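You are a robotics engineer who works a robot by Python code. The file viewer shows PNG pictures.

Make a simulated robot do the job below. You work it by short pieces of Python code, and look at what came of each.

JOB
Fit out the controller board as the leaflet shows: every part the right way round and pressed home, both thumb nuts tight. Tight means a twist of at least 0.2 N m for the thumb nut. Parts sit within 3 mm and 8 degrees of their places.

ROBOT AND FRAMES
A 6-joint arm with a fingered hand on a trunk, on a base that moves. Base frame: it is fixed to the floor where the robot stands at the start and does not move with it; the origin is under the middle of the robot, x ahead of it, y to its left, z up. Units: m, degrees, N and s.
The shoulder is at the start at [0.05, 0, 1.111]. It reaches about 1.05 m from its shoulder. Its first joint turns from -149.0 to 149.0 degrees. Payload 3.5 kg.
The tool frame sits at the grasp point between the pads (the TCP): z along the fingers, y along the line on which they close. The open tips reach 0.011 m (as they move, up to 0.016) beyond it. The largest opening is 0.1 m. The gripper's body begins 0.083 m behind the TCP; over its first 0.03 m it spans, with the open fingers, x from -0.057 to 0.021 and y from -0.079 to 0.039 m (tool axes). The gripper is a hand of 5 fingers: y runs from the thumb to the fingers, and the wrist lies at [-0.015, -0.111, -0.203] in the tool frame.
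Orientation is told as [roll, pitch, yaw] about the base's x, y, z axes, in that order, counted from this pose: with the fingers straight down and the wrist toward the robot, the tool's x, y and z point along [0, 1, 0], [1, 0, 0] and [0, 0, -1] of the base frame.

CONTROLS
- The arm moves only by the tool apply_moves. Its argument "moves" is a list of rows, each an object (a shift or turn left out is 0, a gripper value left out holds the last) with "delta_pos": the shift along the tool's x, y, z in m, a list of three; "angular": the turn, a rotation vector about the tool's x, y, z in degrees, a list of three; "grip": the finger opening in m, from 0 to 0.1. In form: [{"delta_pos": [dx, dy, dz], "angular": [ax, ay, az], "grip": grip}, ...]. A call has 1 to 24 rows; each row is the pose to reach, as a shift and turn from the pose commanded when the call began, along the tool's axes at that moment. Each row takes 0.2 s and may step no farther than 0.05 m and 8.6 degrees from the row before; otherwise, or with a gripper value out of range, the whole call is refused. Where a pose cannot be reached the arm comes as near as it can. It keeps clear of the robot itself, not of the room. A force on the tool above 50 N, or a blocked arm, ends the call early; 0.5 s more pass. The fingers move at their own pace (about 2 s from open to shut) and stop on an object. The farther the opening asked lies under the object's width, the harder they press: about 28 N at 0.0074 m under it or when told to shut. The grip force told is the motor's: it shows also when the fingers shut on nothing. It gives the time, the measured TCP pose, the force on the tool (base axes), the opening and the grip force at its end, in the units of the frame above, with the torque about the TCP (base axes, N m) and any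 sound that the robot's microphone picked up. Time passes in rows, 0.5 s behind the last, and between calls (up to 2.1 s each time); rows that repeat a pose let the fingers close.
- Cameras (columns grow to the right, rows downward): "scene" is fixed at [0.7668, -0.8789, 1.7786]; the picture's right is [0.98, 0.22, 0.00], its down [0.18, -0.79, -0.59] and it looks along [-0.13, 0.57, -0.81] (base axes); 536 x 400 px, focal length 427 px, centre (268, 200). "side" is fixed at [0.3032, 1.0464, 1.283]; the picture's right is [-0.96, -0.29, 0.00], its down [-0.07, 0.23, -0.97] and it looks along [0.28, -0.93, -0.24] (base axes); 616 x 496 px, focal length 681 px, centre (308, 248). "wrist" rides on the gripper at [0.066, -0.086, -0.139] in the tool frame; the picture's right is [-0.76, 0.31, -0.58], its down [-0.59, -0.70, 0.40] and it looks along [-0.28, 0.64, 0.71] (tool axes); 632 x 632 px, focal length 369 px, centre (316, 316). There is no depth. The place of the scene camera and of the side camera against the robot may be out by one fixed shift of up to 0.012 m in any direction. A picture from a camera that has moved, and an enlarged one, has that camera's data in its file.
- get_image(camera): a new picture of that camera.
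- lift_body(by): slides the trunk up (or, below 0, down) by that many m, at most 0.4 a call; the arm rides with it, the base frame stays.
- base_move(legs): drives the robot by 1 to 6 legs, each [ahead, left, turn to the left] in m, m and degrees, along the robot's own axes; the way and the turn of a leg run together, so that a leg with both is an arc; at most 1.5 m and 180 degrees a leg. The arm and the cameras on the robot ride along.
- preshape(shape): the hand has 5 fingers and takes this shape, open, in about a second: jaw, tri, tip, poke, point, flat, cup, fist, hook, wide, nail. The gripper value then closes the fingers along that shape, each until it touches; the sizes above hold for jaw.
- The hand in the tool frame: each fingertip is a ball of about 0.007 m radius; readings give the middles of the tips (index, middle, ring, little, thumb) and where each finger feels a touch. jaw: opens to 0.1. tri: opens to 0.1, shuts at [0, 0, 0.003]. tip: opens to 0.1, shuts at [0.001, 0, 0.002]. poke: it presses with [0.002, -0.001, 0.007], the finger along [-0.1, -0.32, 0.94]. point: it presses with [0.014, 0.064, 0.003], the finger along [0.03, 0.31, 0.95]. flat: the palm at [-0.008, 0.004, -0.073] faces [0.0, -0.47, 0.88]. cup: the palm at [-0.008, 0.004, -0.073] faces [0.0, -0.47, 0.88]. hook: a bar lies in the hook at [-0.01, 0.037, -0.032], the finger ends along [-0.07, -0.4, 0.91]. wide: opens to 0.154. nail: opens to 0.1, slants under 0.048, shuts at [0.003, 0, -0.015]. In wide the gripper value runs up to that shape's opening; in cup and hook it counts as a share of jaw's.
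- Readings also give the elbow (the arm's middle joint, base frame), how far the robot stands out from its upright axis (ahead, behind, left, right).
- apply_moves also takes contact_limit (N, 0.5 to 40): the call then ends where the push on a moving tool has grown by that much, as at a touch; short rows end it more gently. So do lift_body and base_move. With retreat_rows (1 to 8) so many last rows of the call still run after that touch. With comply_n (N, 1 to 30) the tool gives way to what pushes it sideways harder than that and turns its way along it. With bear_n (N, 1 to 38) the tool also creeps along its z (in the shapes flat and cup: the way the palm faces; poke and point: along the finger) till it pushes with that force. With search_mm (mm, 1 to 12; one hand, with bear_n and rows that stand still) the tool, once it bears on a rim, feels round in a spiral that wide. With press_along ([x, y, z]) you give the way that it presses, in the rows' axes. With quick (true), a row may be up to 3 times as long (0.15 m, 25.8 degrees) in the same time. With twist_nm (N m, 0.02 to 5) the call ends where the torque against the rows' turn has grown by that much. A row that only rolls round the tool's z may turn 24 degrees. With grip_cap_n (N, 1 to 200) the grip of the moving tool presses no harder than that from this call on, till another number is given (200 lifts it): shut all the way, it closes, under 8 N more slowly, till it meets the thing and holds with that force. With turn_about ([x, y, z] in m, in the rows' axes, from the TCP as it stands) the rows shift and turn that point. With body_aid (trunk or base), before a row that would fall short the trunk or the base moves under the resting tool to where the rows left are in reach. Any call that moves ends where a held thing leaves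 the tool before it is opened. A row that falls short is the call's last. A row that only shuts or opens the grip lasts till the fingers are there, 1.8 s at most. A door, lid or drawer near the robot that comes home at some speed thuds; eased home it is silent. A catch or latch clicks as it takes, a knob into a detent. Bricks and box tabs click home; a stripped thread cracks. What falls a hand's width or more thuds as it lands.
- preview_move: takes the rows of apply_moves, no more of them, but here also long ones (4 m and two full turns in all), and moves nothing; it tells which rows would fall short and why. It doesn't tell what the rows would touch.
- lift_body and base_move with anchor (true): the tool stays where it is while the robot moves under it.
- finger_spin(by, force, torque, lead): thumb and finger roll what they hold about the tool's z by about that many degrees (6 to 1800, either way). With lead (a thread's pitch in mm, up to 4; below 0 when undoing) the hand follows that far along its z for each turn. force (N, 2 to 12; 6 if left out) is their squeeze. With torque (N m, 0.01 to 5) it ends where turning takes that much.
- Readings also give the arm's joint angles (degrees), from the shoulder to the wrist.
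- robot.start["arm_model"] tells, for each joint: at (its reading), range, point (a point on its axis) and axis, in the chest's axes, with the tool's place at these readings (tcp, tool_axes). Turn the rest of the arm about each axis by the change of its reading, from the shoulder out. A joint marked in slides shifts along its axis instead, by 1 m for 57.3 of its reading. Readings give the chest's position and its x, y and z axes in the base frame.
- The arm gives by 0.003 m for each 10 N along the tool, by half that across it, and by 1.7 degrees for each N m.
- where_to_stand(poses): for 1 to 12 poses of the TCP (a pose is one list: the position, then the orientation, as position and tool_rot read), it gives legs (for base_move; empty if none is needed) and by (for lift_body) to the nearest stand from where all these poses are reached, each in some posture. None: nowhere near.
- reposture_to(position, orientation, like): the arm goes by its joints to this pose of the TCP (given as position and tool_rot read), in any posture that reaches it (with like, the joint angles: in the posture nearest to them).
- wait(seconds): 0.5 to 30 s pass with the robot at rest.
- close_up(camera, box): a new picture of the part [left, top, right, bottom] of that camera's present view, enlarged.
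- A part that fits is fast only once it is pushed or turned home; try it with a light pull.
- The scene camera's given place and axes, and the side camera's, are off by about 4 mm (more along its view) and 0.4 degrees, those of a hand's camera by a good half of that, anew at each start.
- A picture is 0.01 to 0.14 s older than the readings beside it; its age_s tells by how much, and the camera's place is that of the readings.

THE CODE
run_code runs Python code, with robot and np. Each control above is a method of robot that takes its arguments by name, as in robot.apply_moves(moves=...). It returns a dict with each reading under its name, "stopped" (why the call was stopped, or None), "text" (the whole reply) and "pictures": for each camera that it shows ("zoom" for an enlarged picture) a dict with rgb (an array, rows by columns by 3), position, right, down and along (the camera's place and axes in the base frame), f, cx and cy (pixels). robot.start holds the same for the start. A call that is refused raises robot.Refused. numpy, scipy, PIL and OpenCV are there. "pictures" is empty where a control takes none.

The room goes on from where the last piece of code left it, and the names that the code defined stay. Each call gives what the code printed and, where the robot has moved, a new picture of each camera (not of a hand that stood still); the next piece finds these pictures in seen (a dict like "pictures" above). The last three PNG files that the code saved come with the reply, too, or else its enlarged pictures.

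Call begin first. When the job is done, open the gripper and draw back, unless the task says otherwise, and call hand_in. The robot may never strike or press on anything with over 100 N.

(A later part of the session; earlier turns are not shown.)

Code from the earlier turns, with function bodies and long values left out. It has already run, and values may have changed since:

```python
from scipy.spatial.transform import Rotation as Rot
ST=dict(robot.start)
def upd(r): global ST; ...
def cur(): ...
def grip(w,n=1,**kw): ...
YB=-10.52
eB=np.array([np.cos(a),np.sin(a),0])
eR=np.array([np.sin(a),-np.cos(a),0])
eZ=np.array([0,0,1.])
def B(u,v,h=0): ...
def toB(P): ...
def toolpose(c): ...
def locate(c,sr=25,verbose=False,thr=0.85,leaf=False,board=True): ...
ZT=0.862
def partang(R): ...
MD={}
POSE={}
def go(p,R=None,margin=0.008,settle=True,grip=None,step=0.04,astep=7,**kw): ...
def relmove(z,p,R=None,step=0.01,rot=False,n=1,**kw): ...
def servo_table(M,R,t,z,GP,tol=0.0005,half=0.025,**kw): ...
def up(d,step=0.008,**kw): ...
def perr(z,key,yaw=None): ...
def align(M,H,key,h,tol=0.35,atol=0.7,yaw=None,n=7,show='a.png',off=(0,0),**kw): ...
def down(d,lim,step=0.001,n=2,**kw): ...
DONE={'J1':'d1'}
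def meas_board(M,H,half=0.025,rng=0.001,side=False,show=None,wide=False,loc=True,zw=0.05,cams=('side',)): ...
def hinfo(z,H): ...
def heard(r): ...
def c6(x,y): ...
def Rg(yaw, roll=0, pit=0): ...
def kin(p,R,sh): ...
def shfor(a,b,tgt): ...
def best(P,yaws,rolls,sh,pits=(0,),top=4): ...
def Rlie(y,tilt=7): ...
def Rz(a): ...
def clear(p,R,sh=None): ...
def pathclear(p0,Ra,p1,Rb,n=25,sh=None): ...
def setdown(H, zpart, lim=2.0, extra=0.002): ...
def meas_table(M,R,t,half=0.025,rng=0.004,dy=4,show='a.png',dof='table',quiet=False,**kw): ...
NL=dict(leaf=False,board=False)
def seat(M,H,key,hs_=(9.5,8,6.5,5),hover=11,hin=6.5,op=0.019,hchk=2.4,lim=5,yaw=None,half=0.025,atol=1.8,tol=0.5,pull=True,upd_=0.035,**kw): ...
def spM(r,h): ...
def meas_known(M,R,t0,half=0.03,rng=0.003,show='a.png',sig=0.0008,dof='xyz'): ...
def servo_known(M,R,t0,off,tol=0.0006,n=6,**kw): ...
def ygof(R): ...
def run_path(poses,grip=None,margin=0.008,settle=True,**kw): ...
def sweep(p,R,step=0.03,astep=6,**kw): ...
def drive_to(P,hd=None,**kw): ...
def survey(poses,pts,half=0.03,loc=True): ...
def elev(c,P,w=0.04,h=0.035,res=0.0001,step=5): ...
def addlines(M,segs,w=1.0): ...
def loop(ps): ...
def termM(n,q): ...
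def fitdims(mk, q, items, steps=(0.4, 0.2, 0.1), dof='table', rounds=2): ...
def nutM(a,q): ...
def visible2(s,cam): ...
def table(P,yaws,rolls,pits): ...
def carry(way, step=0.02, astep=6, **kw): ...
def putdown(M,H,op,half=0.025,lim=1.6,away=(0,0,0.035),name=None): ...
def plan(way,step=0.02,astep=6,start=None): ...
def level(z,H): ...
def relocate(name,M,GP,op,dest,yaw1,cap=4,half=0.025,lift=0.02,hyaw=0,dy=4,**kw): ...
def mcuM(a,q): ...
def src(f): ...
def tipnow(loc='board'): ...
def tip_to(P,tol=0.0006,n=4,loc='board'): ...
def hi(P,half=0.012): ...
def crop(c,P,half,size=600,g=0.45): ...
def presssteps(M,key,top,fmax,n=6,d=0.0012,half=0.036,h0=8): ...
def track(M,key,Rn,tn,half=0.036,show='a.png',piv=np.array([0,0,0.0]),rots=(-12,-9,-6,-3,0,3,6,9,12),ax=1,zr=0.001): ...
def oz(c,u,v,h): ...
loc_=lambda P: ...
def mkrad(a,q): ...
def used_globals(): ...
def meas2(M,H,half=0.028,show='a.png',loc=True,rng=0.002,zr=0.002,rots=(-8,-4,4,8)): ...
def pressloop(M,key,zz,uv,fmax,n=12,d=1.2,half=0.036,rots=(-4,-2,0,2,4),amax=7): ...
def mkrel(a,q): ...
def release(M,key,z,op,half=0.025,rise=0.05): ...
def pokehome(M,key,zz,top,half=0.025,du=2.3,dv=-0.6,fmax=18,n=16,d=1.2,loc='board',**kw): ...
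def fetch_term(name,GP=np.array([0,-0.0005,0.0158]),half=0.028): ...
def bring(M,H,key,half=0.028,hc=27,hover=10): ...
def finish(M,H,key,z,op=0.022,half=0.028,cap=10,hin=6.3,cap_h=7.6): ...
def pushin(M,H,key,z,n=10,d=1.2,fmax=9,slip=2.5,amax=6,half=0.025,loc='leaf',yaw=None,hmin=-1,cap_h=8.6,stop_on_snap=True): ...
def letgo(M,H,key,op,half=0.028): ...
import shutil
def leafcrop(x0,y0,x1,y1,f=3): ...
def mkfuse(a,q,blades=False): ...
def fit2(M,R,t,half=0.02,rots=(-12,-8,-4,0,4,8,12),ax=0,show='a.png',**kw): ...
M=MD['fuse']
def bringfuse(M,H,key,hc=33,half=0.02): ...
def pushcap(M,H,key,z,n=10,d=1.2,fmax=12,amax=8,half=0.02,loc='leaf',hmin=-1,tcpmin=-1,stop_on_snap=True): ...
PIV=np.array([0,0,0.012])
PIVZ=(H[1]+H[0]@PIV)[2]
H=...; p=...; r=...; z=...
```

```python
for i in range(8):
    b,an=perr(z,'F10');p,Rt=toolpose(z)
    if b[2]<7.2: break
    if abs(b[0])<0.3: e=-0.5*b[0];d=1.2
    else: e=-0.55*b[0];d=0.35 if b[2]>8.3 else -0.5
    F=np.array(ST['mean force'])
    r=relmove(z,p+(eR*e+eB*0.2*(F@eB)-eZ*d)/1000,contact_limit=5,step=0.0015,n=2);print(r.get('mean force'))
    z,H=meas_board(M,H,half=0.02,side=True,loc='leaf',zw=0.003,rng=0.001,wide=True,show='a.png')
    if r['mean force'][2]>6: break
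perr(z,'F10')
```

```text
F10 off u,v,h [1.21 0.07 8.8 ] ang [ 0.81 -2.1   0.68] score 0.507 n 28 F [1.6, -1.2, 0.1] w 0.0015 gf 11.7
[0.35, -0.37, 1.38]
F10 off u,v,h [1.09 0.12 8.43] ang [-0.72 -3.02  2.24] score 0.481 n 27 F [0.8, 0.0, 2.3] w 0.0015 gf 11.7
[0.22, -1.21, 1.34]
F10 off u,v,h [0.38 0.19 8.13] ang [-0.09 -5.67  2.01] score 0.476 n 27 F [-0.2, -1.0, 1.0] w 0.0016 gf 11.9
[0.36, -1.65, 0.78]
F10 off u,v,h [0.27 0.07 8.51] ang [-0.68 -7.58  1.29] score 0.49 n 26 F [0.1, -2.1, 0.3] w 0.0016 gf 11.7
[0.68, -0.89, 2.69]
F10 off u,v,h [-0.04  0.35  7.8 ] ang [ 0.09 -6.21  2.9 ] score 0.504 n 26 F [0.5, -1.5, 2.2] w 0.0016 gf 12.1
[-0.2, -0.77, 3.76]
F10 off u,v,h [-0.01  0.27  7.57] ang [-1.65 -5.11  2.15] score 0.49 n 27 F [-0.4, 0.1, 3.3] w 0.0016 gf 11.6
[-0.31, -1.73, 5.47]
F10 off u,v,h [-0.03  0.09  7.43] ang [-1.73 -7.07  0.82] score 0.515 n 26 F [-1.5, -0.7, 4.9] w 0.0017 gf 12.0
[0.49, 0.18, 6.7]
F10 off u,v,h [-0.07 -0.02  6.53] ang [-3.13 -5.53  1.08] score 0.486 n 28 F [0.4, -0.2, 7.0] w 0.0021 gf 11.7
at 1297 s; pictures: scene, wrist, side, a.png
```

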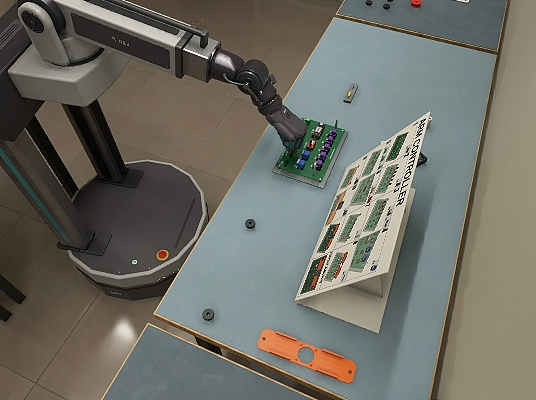

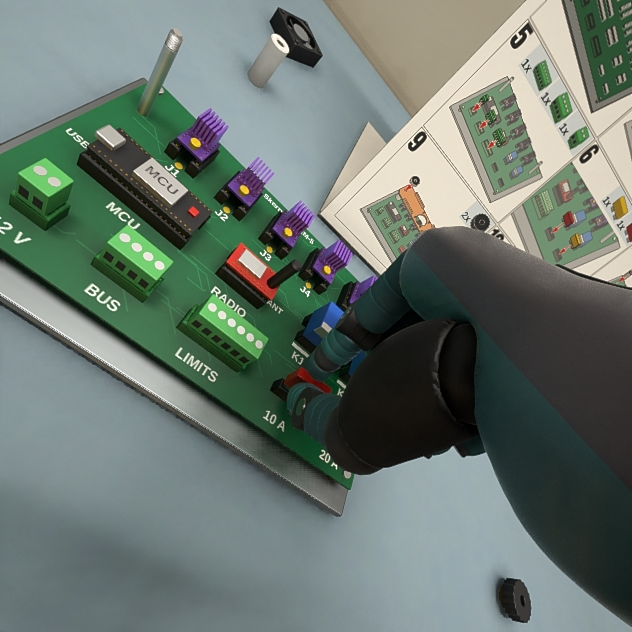

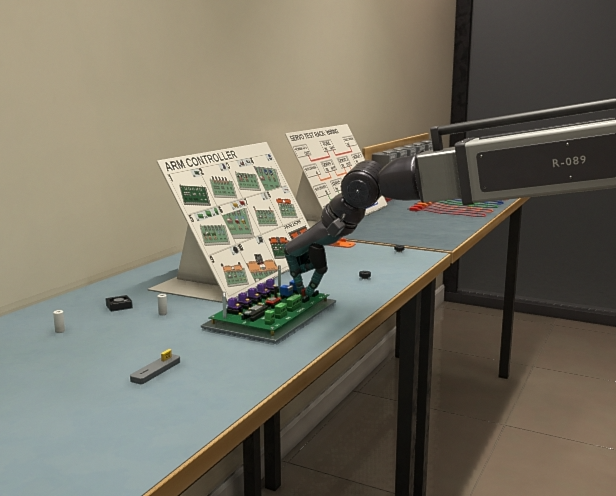

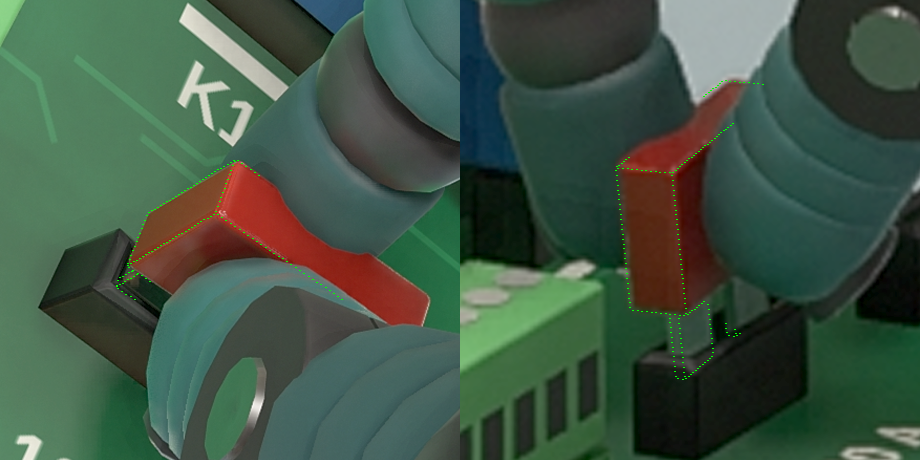

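```python
ok,z,H=pushcap(M,H,'F10',z,n=8,d=1.0,tcpmin=14.8,fmax=14,amax=9);print(ok,toB(toolpose(z)[0]))
```

```text
F10 off u,v,h [-0.07 -0.02  6.53] ang [-3.13 -5.53  1.08] score 0.486 n 28 F [0.4, -0.2, 7.0] w 0.0021 gf 11.7
   meanF [-0.39, -0.09, 7.69] hold [ 0.31  2.98 13.01] 
F10 off u,v,h [0.23 0.27 6.06] ang [-4.06 -4.88  2.02] score 0.497 n 28 F [0.2, -0.1, 8.5] w 0.0024 gf 12.3
   meanF [0.84, 0.09, 7.98] hold [ 0.56  2.88 12.86] 
F10 off u,v,h [0.26 0.1  5.98] ang [-3.24 -4.14  0.68] score 0.552 n 28 F [0.7, -1.1, 7.3] w 0.0028 gf 12.3
   meanF [1.91, 0.71, 9.04] hold [ 1.2   3.52 12.58] 
F10 off u,v,h [0.23 0.1  5.52] ang [-2.52 -2.3   0.06] score 0.5 n 27 F [2.1, 0.5, 8.9] w 0.0028 gf 12.5
   meanF [1.01, 0.52, 9.13] hold [ 1.23  3.58 12.64] heard: snap
F10 off u,v,h [0.33 0.23 3.6 ] ang [-2.34 -2.3   1.27] score 0.47 n 27 F [1.8, 1.0, 7.2] w 0.0028 gf 12.0
True [ 48.3433 -47.3067  16.2959]
at 1300 s; pictures: scene, wrist, side, a.png
```

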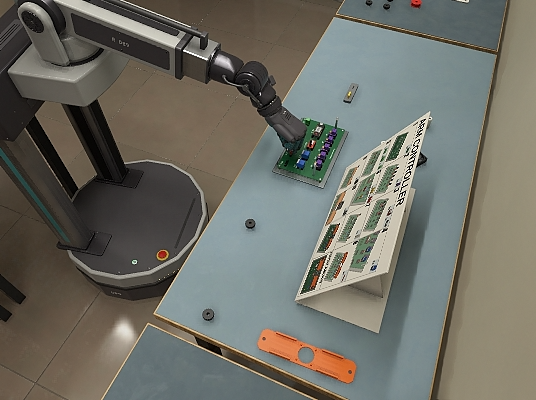

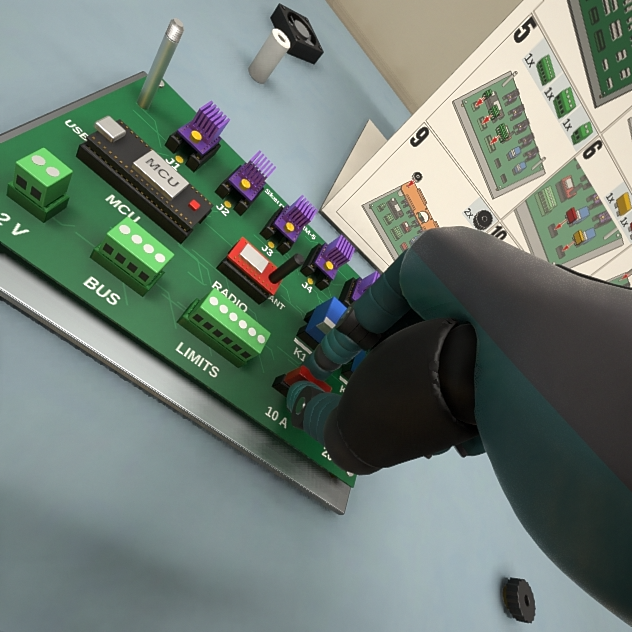

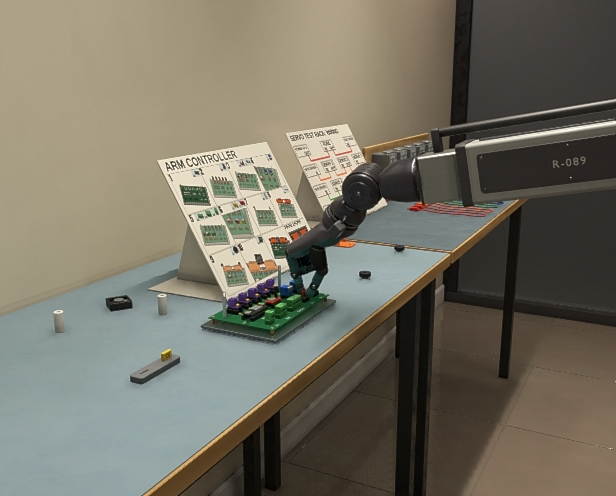

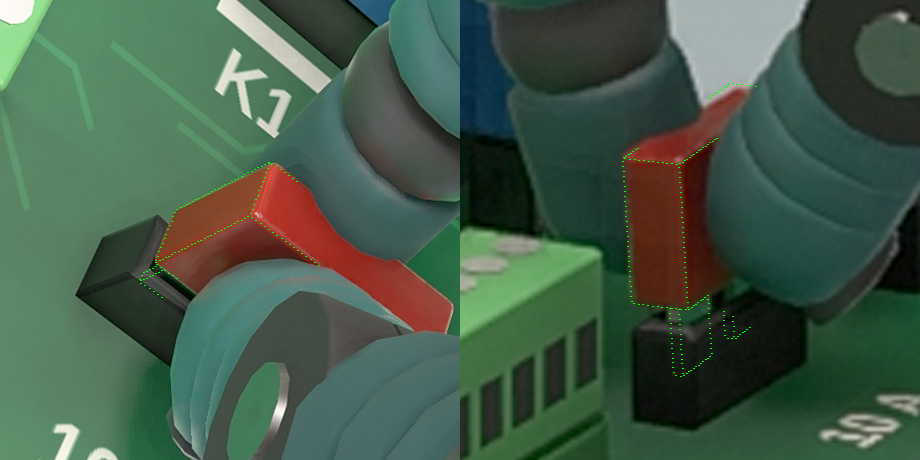

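```python
zz=release(MD['fuse0'],'F10',z,0.02,half=0.02,rise=0.04)
```

```text
open 0.0196 None 
F10 off u,v,h [-0.21 -0.3   3.48] ang [-1.4  -0.97  0.63] score 0.641 n 15 F [-0.9, -0.3, -0.1] w 0.0196 gf 0.0
at 1306 s; pictures: scene, wrist, side, a.png
```

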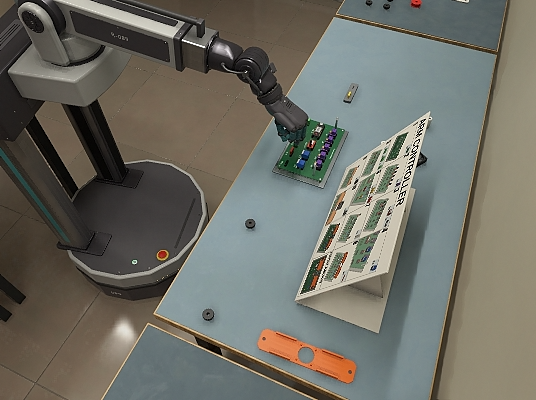

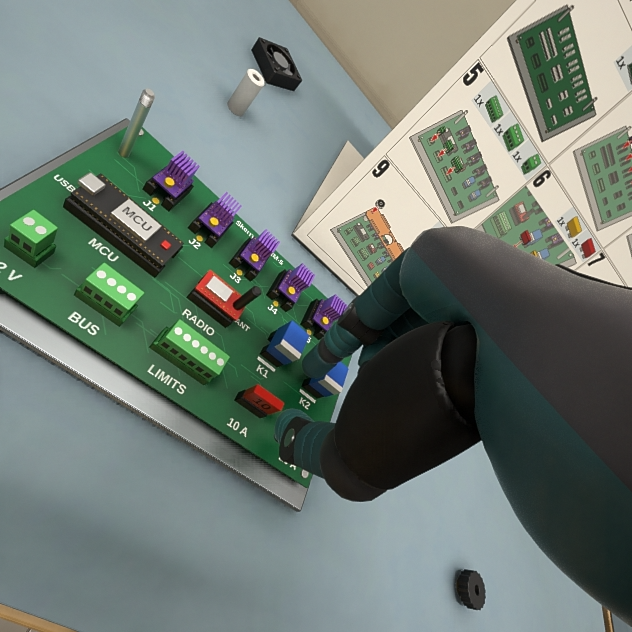

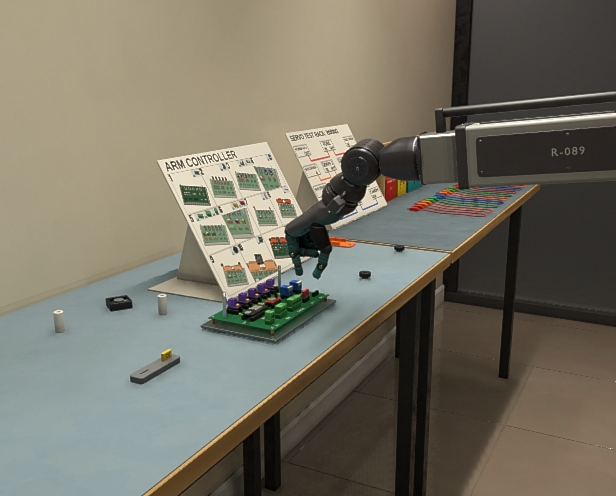

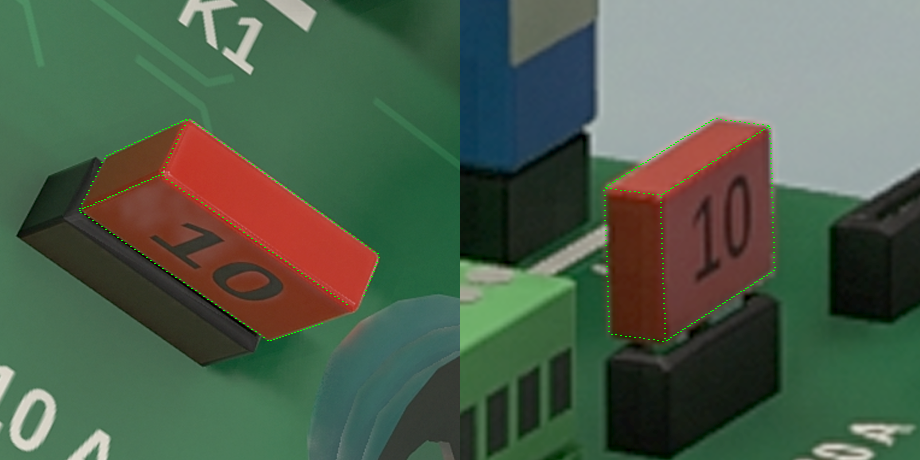

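```python
def regrip_press(M,key,zz,hgrip=0.0178,op=0.012,cap=12,half=0.02,n=6,hmin=2.05):
    global PIV,PIVZ
    Rn,tn=zz['part'];Rt=Rg(YB,0,0);GP=np.array([0,-0.0012,hgrip])
    go(tn+Rn@GP+[0,0,0.016],Rt,grip=op,step=0.012,margin=0.004);grip(op,2)
    for dz,k in ((0.008,2),(0,4)):
        for i in range(k):
            c=locate(robot.get_image(camera='wrist')['pictures']['wrist'],thr=0.8,leaf=True);p,Rt=toolpose(c);e=tn+Rn@GP+[0,0,dz]-p
            if abs(e).max()<0.0006: break
            r=relmove(c,p+e,contact_limit=3)
    c=locate(robot.get_image(camera='wrist')['pictures']['wrist'],thr=0.8,leaf=True);p,Rt=toolpose(c)
    H=(Rt.T@Rn,Rt.T@(tn-p));PIV=np.array([0,0,H[1][2]-0.003]);PIVZ=0.003
    r=grip(0.0,3,grip_cap_n=cap);print(r['width'],r['grasp_force'],r.get('mean force'),r.get('touch'))
    if r['grasp_force']<cap*0.6: r=grip(0.0,3,grip_cap_n=cap);print(r['width'],r['grasp_force'],r.get('mean force'),r.get('touch'))
    z,H=meas2(M,H,half=half,loc='leaf',rng=0.001,zr=0.001);hinfo(z,H)
    return pushcap(M,H,key,z,n=n,d=1.2,fmax=12,amax=7,hmin=hmin,stop_on_snap=False,half=half)
ok,z,H=regrip_press(MD['fuse0'],'F10',zz,n=7)
```

```text
0.0 12.3 [0.3, -0.57, -0.11] [[0.0012, 0.0027, 0.0022], None, None, None, [0.0, -0.0017, 0.002]]
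hold [-0.89  1.28 17.05] ang [-3.18 -2.65 -8.3 ] score 0.531 w 0.0 gf 12.3 touch [[0.0012, 0.0027, 0.0022], [0.0, -0.0017, 0.002]]
F10 off u,v,h [0.27 0.4  3.51] ang [ 2.71 -3.13  2.15] score 0.531 n 25 F [1.4, -0.3, -0.3] w 0.0 gf 12.3
   meanF [-1.1, 0.09, -0.08] hold [-0.52  1.05 17.28] 
F10 off u,v,h [ 0.19 -0.14  3.36] ang [-1.33 -2.5   2.57] score 0.531 n 26 F [-2.0, 1.0, 0.4] w 0.0032 gf 11.4
   meanF [-0.22, 1.32, 3.15] hold [-0.13  1.66 16.61] 
F10 off u,v,h [0.1  0.17 3.54] ang [ 0.94 -2.5   0.82] score 0.538 n 25 F [-0.1, 1.6, 3.2] w 0.0032 gf 11.7
   meanF [-0.84, 1.09, 5.61] hold [-0.1   1.16 16.46] 
F10 off u,v,h [0.07 0.05 3.34] ang [-0.59 -2.14  0.33] score 0.546 n 25 F [-1.4, 2.5, 6.1] w 0.0033 gf 11.9
   meanF [-1.93, 1.12, 5.8] hold [ 0.59  0.01 16.21] 
F10 off u,v,h [ 0.04 -0.7   3.38] ang [-2.35 -0.68 -3.83] score 0.528 n 25 F [-2.0, 1.6, 6.5] w 0.0033 gf 11.7
   meanF [-1.53, 1.4, 7.45] hold [ 0.36  0.29 16.16] 
F10 off u,v,h [ 0.18 -0.24  2.71] ang [-2.4   0.63  1.11] score 0.499 n 26 F [-0.9, 2.5, 7.4] w 0.0033 gf 12.7
   meanF [-2.24, 1.71, 9.79] hold [ 0.14  0.41 16.13] 
F10 off u,v,h [0.14 0.03 1.9 ] ang [-1.64  0.34  0.68] score 0.513 n 25 F [-1.3, 1.4, 8.2] w 0.003 gf 11.9
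at 1317 s; pictures: scene, wrist, side, a.png
```

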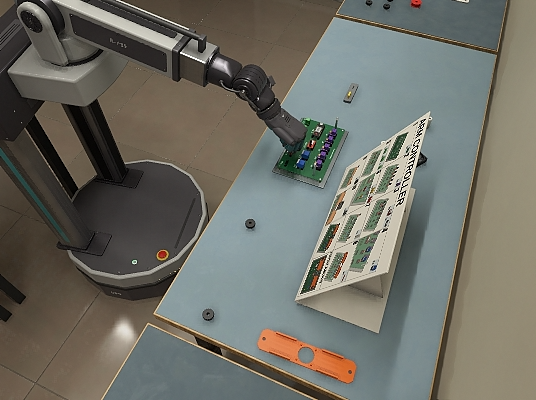

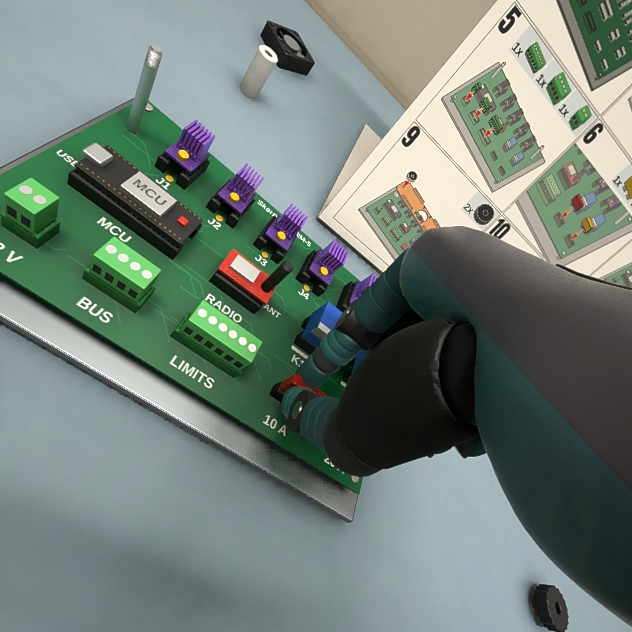

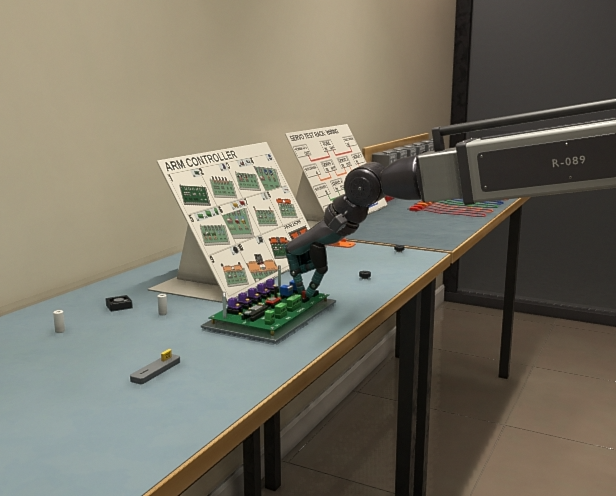

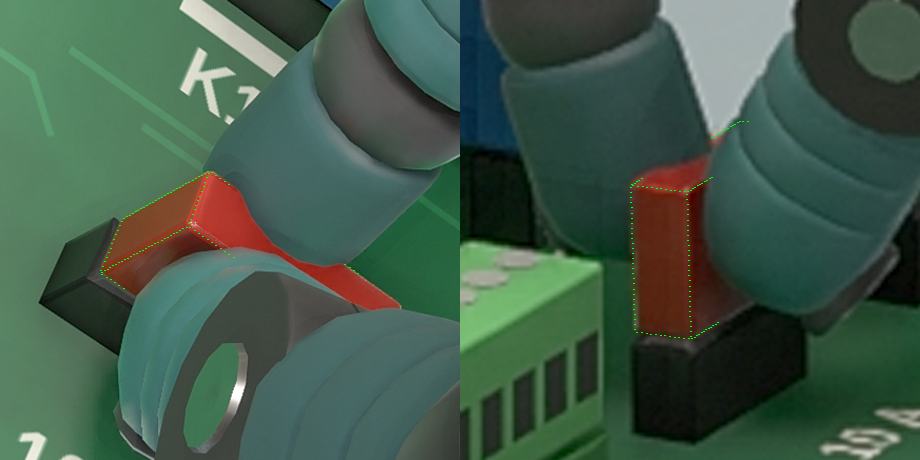

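```python
zz=release(MD['fuse0'],'F10',z,0.02,half=0.02,rise=0.045);DONE['F10']=zz['part'];shutil.copy('a.png','c.png')
M=MD['fuse0'];R,t=POSE['fy']
p,Rt=cur();go([p[0],p[1],0.955],grip=0.014)
go(B(-125,-48,73),Rg(-10,0,3),step=0.03);go(t+[0,0,0.06],Rg(-10,0,6),step=0.03)
GPf=np.array([0,-0.0016,0.018])
go(t+R@GPf+[0,0,0.02],step=0.015)
z,R,t=meas_table(M,R,t,half=0.02,dy=2,**NL)
z,R,t=servo_table(M,R,t,z,GPf+[0,0,0.008],tol=0.001,half=0.02,quiet=True,**NL)
z,R,t=servo_table(M,R,t,z,GPf,tol=0.0005,half=0.02,quiet=True,**NL)
z,Rn,tn=fit2(M,R,t,rots=(0,),**NL);p,Rt=toolpose(z);print(R.T@(p-tn)*1000,ST.get('touch'))
for i in (0,4): print(R.T@(p+Rt@np.array(ST['fingertips'][i])-tn)*1000)
```

```text
open 0.0235 None 
F10 off u,v,h [-0.24 -0.21  1.89] ang [-1.31  1.36  1.2 ] score 0.632 n 17 F [0.0, 0.6, 0.4] w 0.0235 gf 0.1
table fit [0.7871 0.208  0.8656] yaw -10.14 score 0.576 n 0 corr [0. 0. 0.]
servo rest [0.46 0.29 0.62]
servo rest [ 1.48 -1.99 -1.86]
[0.7878 0.2111 0.8657] [ 0.6 -0.6 -9.1] 0.432
[ 1.6875  0.0152 15.9163] None
[ 0.9638 13.336  11.4282]
[  1.5087 -15.7883  14.7254]
at 1333 s; pictures: scene, wrist, side, c.png, a.png
```

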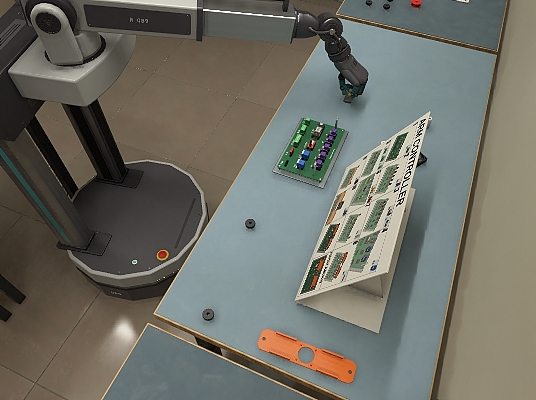

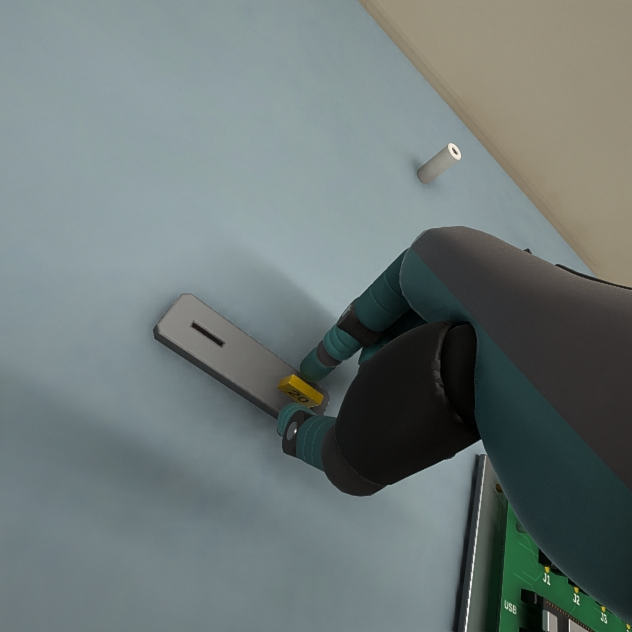

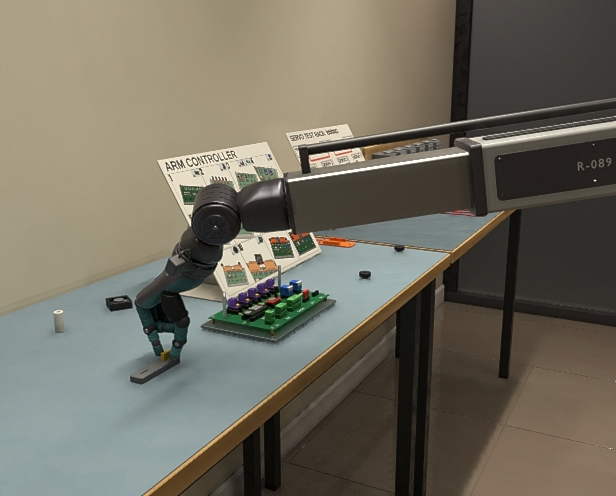

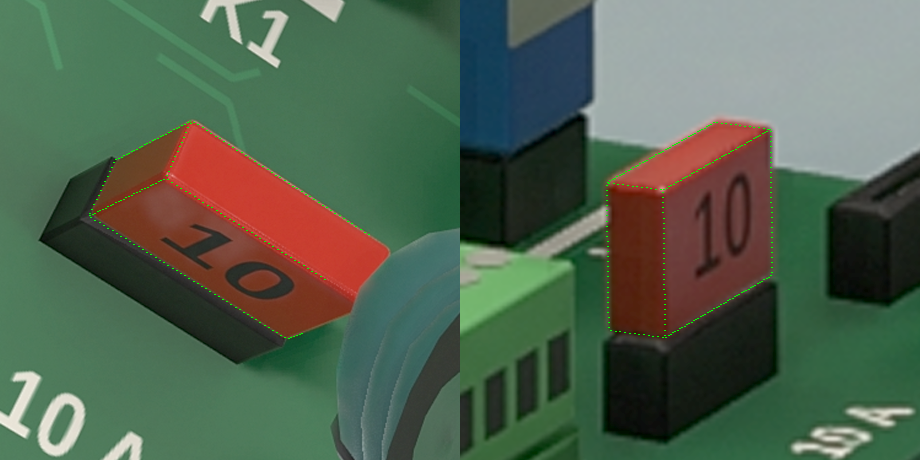

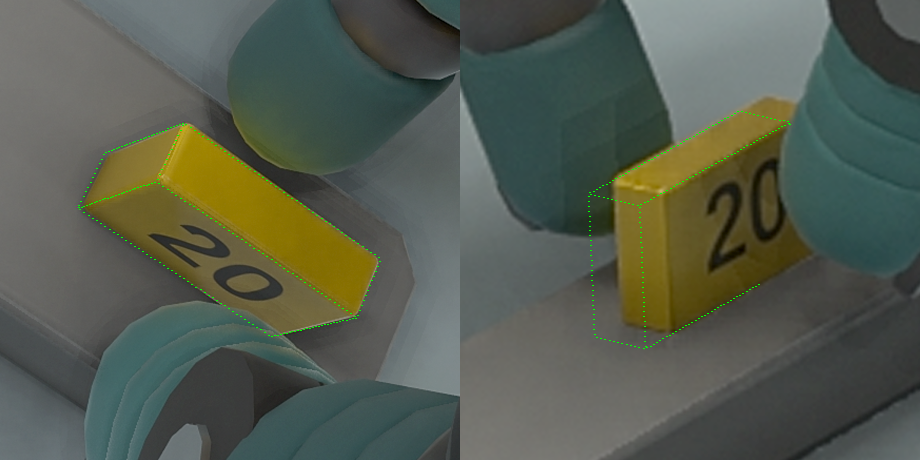

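```python
R,t=POSE['fy'];p,Rt=cur()
H=(Rt.T@R,Rt.T@(R@(-GPf)));PIV=np.array([0,0,0.0146]);PIVZ=0.003
r=grip(0.008,2);print(r['time_s'],r['width'],r['grasp_force'],r['fingertips'][0],r['fingertips'][4],r.get('touch'))
r=grip(0.0,2,grip_cap_n=4.5);print(r['time_s'],r['width'],r['grasp_force'],r['fingertips'][0],r['fingertips'][4],r.get('touch'))
z,H=meas2(M,H,half=0.02,loc=False,rng=0.003,zr=0.002,rots=(-12,-8,-4,4,8,12));hinfo(z,H)
print([(H[0].T@(np.array(x)-H[1])*1000).round(1) for x in ST.get('touch',[]) if x])
```

```text
1335.2 0.003 2.4 [0.0023, 0.0093, 0.0023] [0.0015, -0.0074, 0.0018] [[0.0011, 0.0044, 0.0035], None, None, None, [0.0006, -0.0017, 0.0013]]
1336.1 0.0015 4.4 [0.0023, 0.0093, 0.0023] [0.0004, -0.0071, 0.0039] [[0.0017, 0.0042, 0.003], None, None, None, [0.0018, -0.0016, 0.0019]]
hold [-2.42  1.5  15.96] ang [ -3.59  -0.01 -10.03] score 0.38 w 0.0015 gf 4.4 touch [[0.0017, 0.0042, 0.003], [0.0018, -0.0016, 0.0019]]
[array([-3.4,  4. , 12.8]), array([-3.4, -1.7, 14.5])]
at 1336 s; pictures: scene, wrist, side, a.png
```

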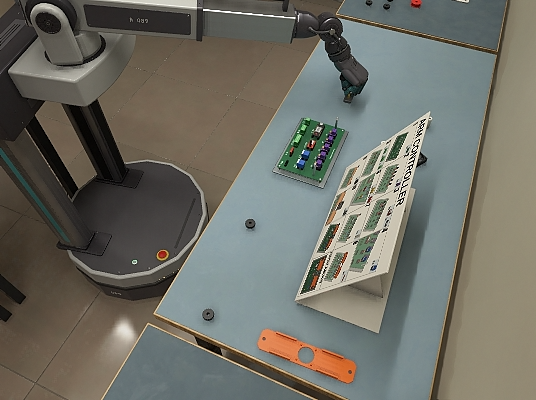

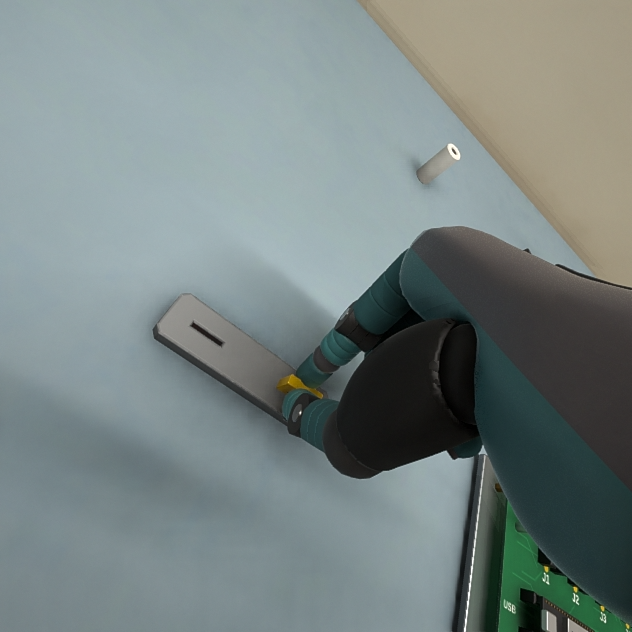

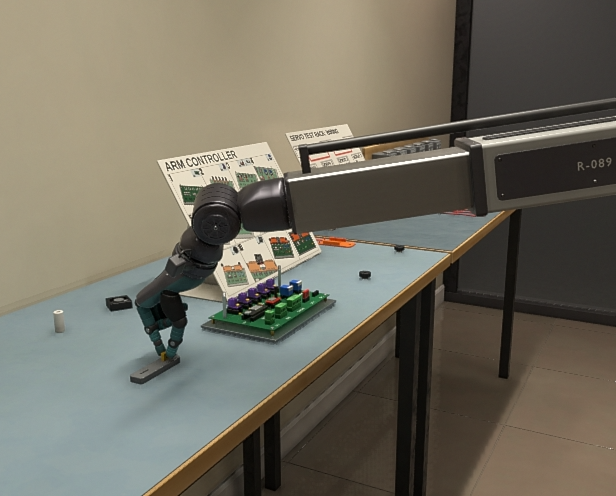

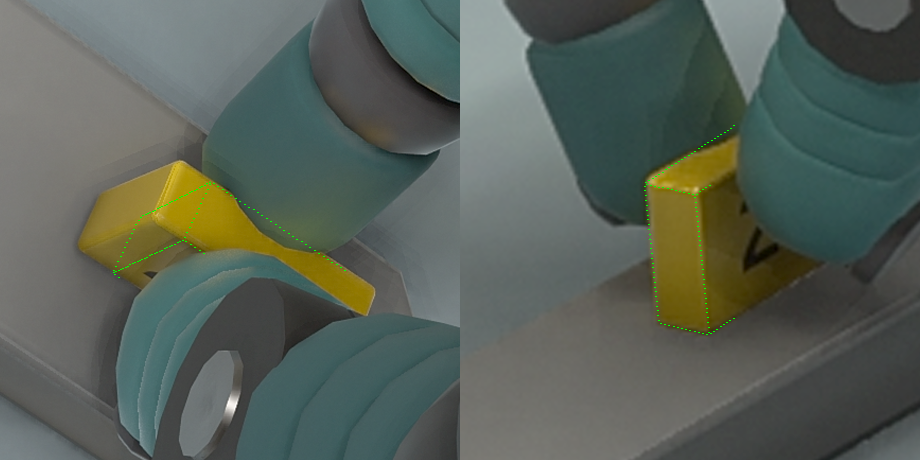

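```python
r=up(0.013,0.002,contact_limit=3);print(r['stopped'],r['wrist_force'],r.get('touch'),heard(r))
p,Rt=cur();H=(Rt.T@R,Rt.T@(R@(-GPf)));M=MD['fuse']
z,H=meas2(M,H,half=0.02,loc=False,rng=0.002,zr=0.002,rots=(-12,-8,-4,4,8,12));hinfo(z,H)
print([(H[0].T@(np.array(x)-H[1])*1000).round(1) for x in ST.get('touch',[]) if x])
```

```text
None [-0.5, 0.3, 0.5] [[0.0011, 0.0035, 0.0026], None, None, None, [0.0013, -0.0004, 0.0018]] 
hold [ 0.09  3.41 19.38] ang [-0.94  1.42 -7.85] score 0.459 w 0.0023 gf 4.9 touch [[0.0011, 0.0035, 0.0026], [0.0013, -0.0004, 0.0018]]
[array([-0.7,  1.4, 16.7]), array([-1.1, -2.4, 17.8])]
at 1338 s; pictures: scene, wrist, side, a.png
```

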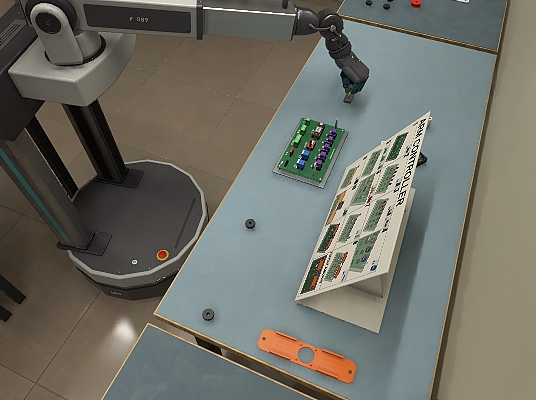

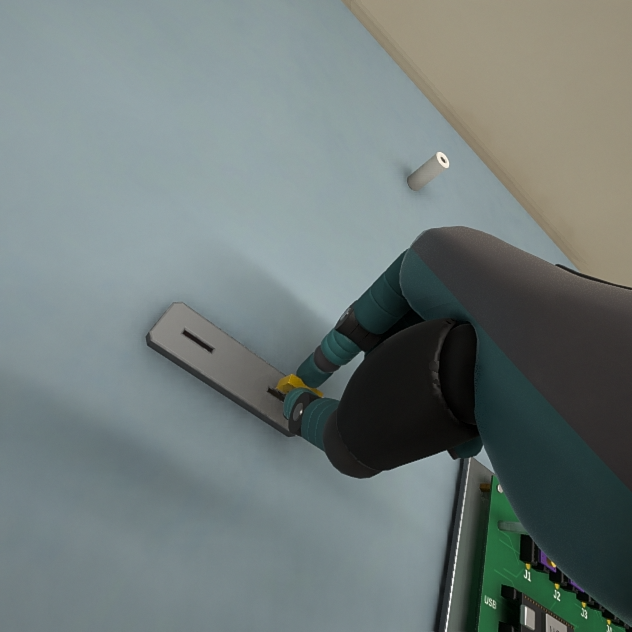

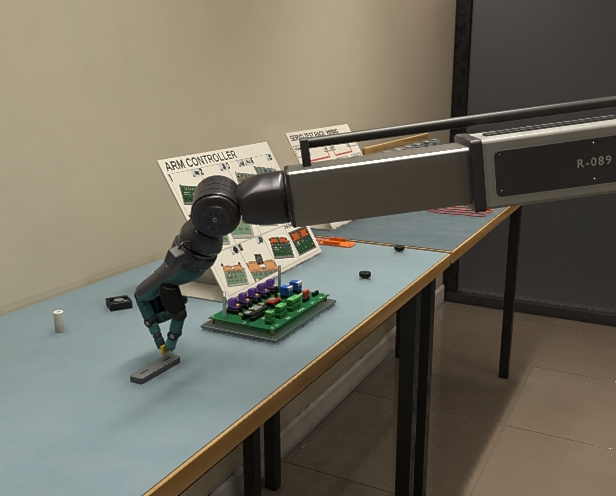

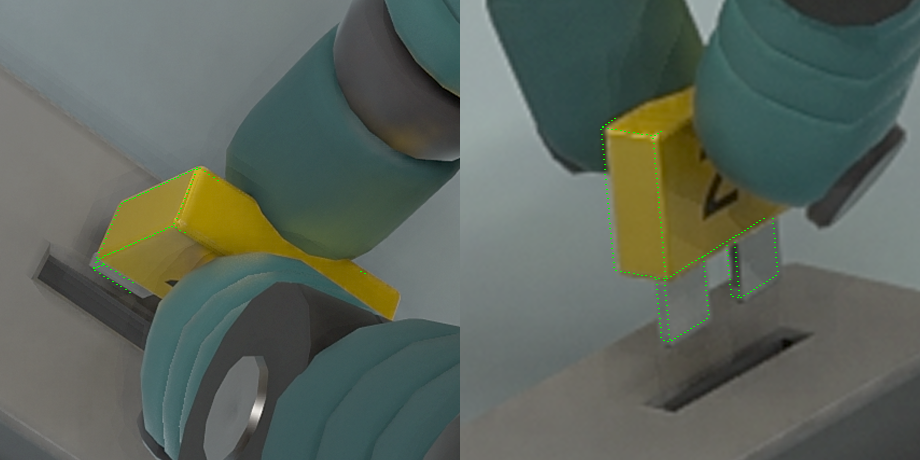

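```python
p,Rt=cur();go(p-eR*0.022,step=0.006,margin=0.002)
def hold_side(show='a.png'):
    global z,H
    z,H=meas2(M,H,half=0.02,loc=False,rng=0.002,zr=0.002,rots=(-8,-4,4,8),show=show)
    tc=[(H[0].T@(np.array(x)-H[1])*1000).round(1) for x in ST.get('touch',[]) if x]
    print('  part z',round((z['part'][1][2]-ZT)*1000,1),'hold',(H[1]*1000).round(1),partang(z['part'][0]).round(1),round(z['score'],2),tc,ST['grasp_force']);return tc
hold_side('b.png')
d0=z['part'][1][2]-ZT-0.010;print(d0)
r=down(max(0.001,d0-0.0005),3)
for i in range(7):
    r=down(0.001,7,step=0.0005);tc=hold_side()
    if r['stopped'] or r.get('mean force',r['wrist_force'])[2]>6.5 or abs(partang(z['part'][0])[:2]).max()>9: break
    if len(tc)==2 and np.mean([x[2] for x in tc])<14.0 and H[1][2]<0.017: break
```

```text
part z 15.1 hold [ 1.2  1.1 16.9] [-0.4  4.5 -6.8] 0.42 [array([ 0.9,  3.5, 14.1]), array([-0.2, -1.9, 14.9])] 4.6
0.00514493133725292
down [0.7914, 0.2287, 0.8913] F [0.28, 0.24, 0.1] None []
down [0.7912, 0.2287, 0.8908] F [-0.38, -0.38, 1.33] None []
  part z 10.4 hold [ 0.5  1.4 18.9] [ 0.1  0.1 -8.9] 0.32 [array([-0.7,  4.4, 15.2]), array([-1.2, -0.3, 17. ])] 4.3
down [0.7912, 0.2295, 0.8908] F [0.36, -0.15, 3.01] None []
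  part z 10.1 hold [ 1.   3.4 17.2] [ 0.  -0.3 -7.3] 0.51 [array([ 0.3,  3.6, 13.6]), array([ 0. , -2.6, 15.2])] 4.3
down [0.7917, 0.2293, 0.8907] F [0.54, 0.44, 2.71] None []
  part z 10.1 hold [ 1.1  3.  17.1] [ 0.1  1.4 -7.4] 0.52 [array([ 0. ,  3.7, 13.6]), array([-0.1, -1.7, 15.2])] 4.9
down [0.7915, 0.2293, 0.8903] F [0.46, 0.3, 4.33] None []
  part z 10.0 hold [ 1.1  3.1 16.8] [ 0.2  1.7 -7.3] 0.52 [array([ 0.1,  2.8, 12.9]), array([-0.4, -2.5, 14.9])] 4.4
at 1346 s; pictures: scene, wrist, side, b.png, a.png
```

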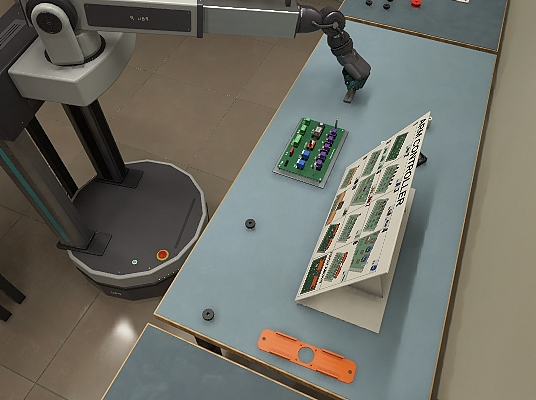

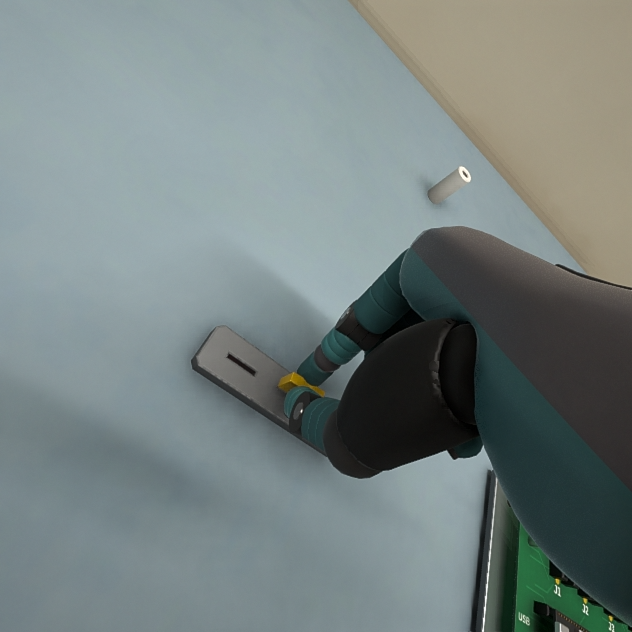

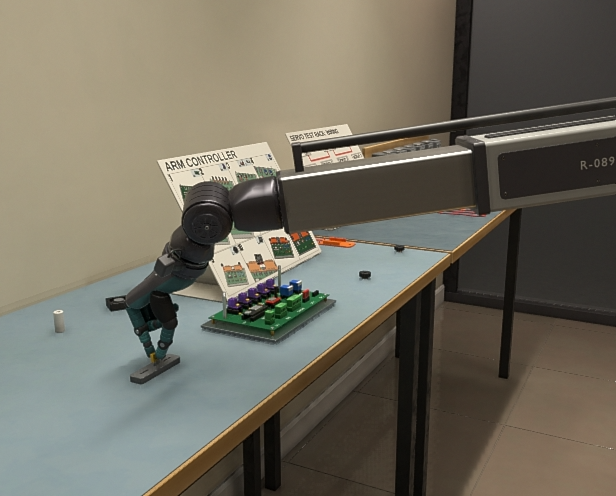

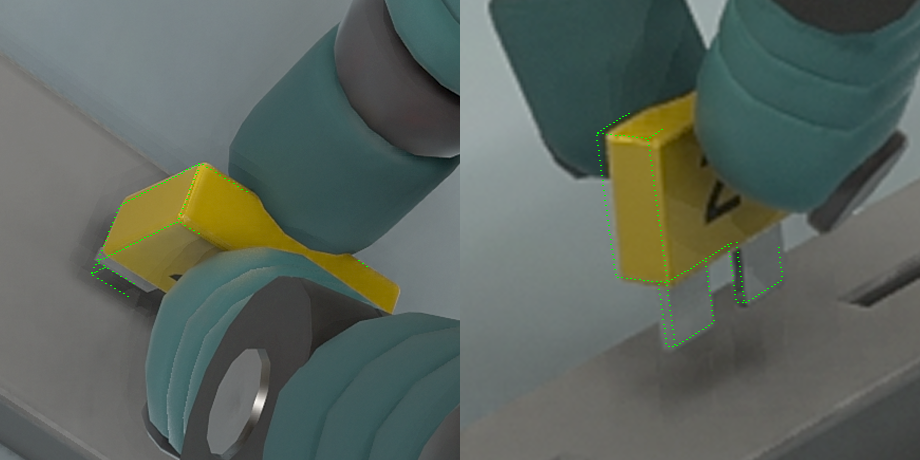

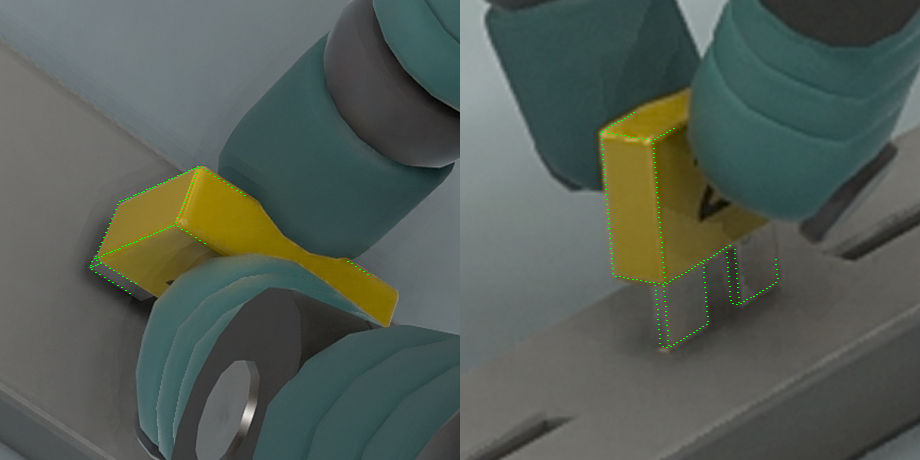

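```python
for i in range(3):
    r=down(0.001,7,step=0.0005);tc=hold_side()
    if r['stopped'] or r.get('mean force',r['wrist_force'])[2]>7 or abs(partang(z['part'][0])[:2]).max()>9 or H[1][2]<0.0155: break
up(0.010,0.002)
upd(robot.wait(seconds=1));tc=hold_side()
```

```text
down [0.7904, 0.2294, 0.8885] F [0.68, -0.4, 4.93] None []
  part z 10.0 hold [ 1.1  3.7 15.5] [ 0.2  0.1 -7.3] 0.51 [array([ 0.2,  3. , 12. ]), array([ 0.4, -2.3, 13.4])] 4.8
down [0.7901, 0.2305, 0.8878] F [0.48, 0.36, 4.23] None []
  part z 10.3 hold [ 0.6  3.7 15.7] [ 0.2  2.1 -6.6] 0.5 [array([-0.4,  2. , 12.4]), array([-0.4, -2.6, 14.2])] 4.6
down [0.7916, 0.2293, 0.8859] F [0.22, -0.42, 4.81] None []
  part z 10.6 hold [ 1.4  1.9 13.3] [ 2.3  5.3 -6.1] 0.52 [array([ 0.8,  2.7, 11.1]), array([ 0.3, -2.3, 10.7])] 4.9
  part z 17.8 hold [ 0.7  2.3 14.7] [ 0.6  6.  -6.5] 0.47 [array([-0.1,  2.8, 13.4]), array([-0.7, -2. , 12.4])] 4.7
at 1352 s; pictures: scene, wrist, side, a.png
```

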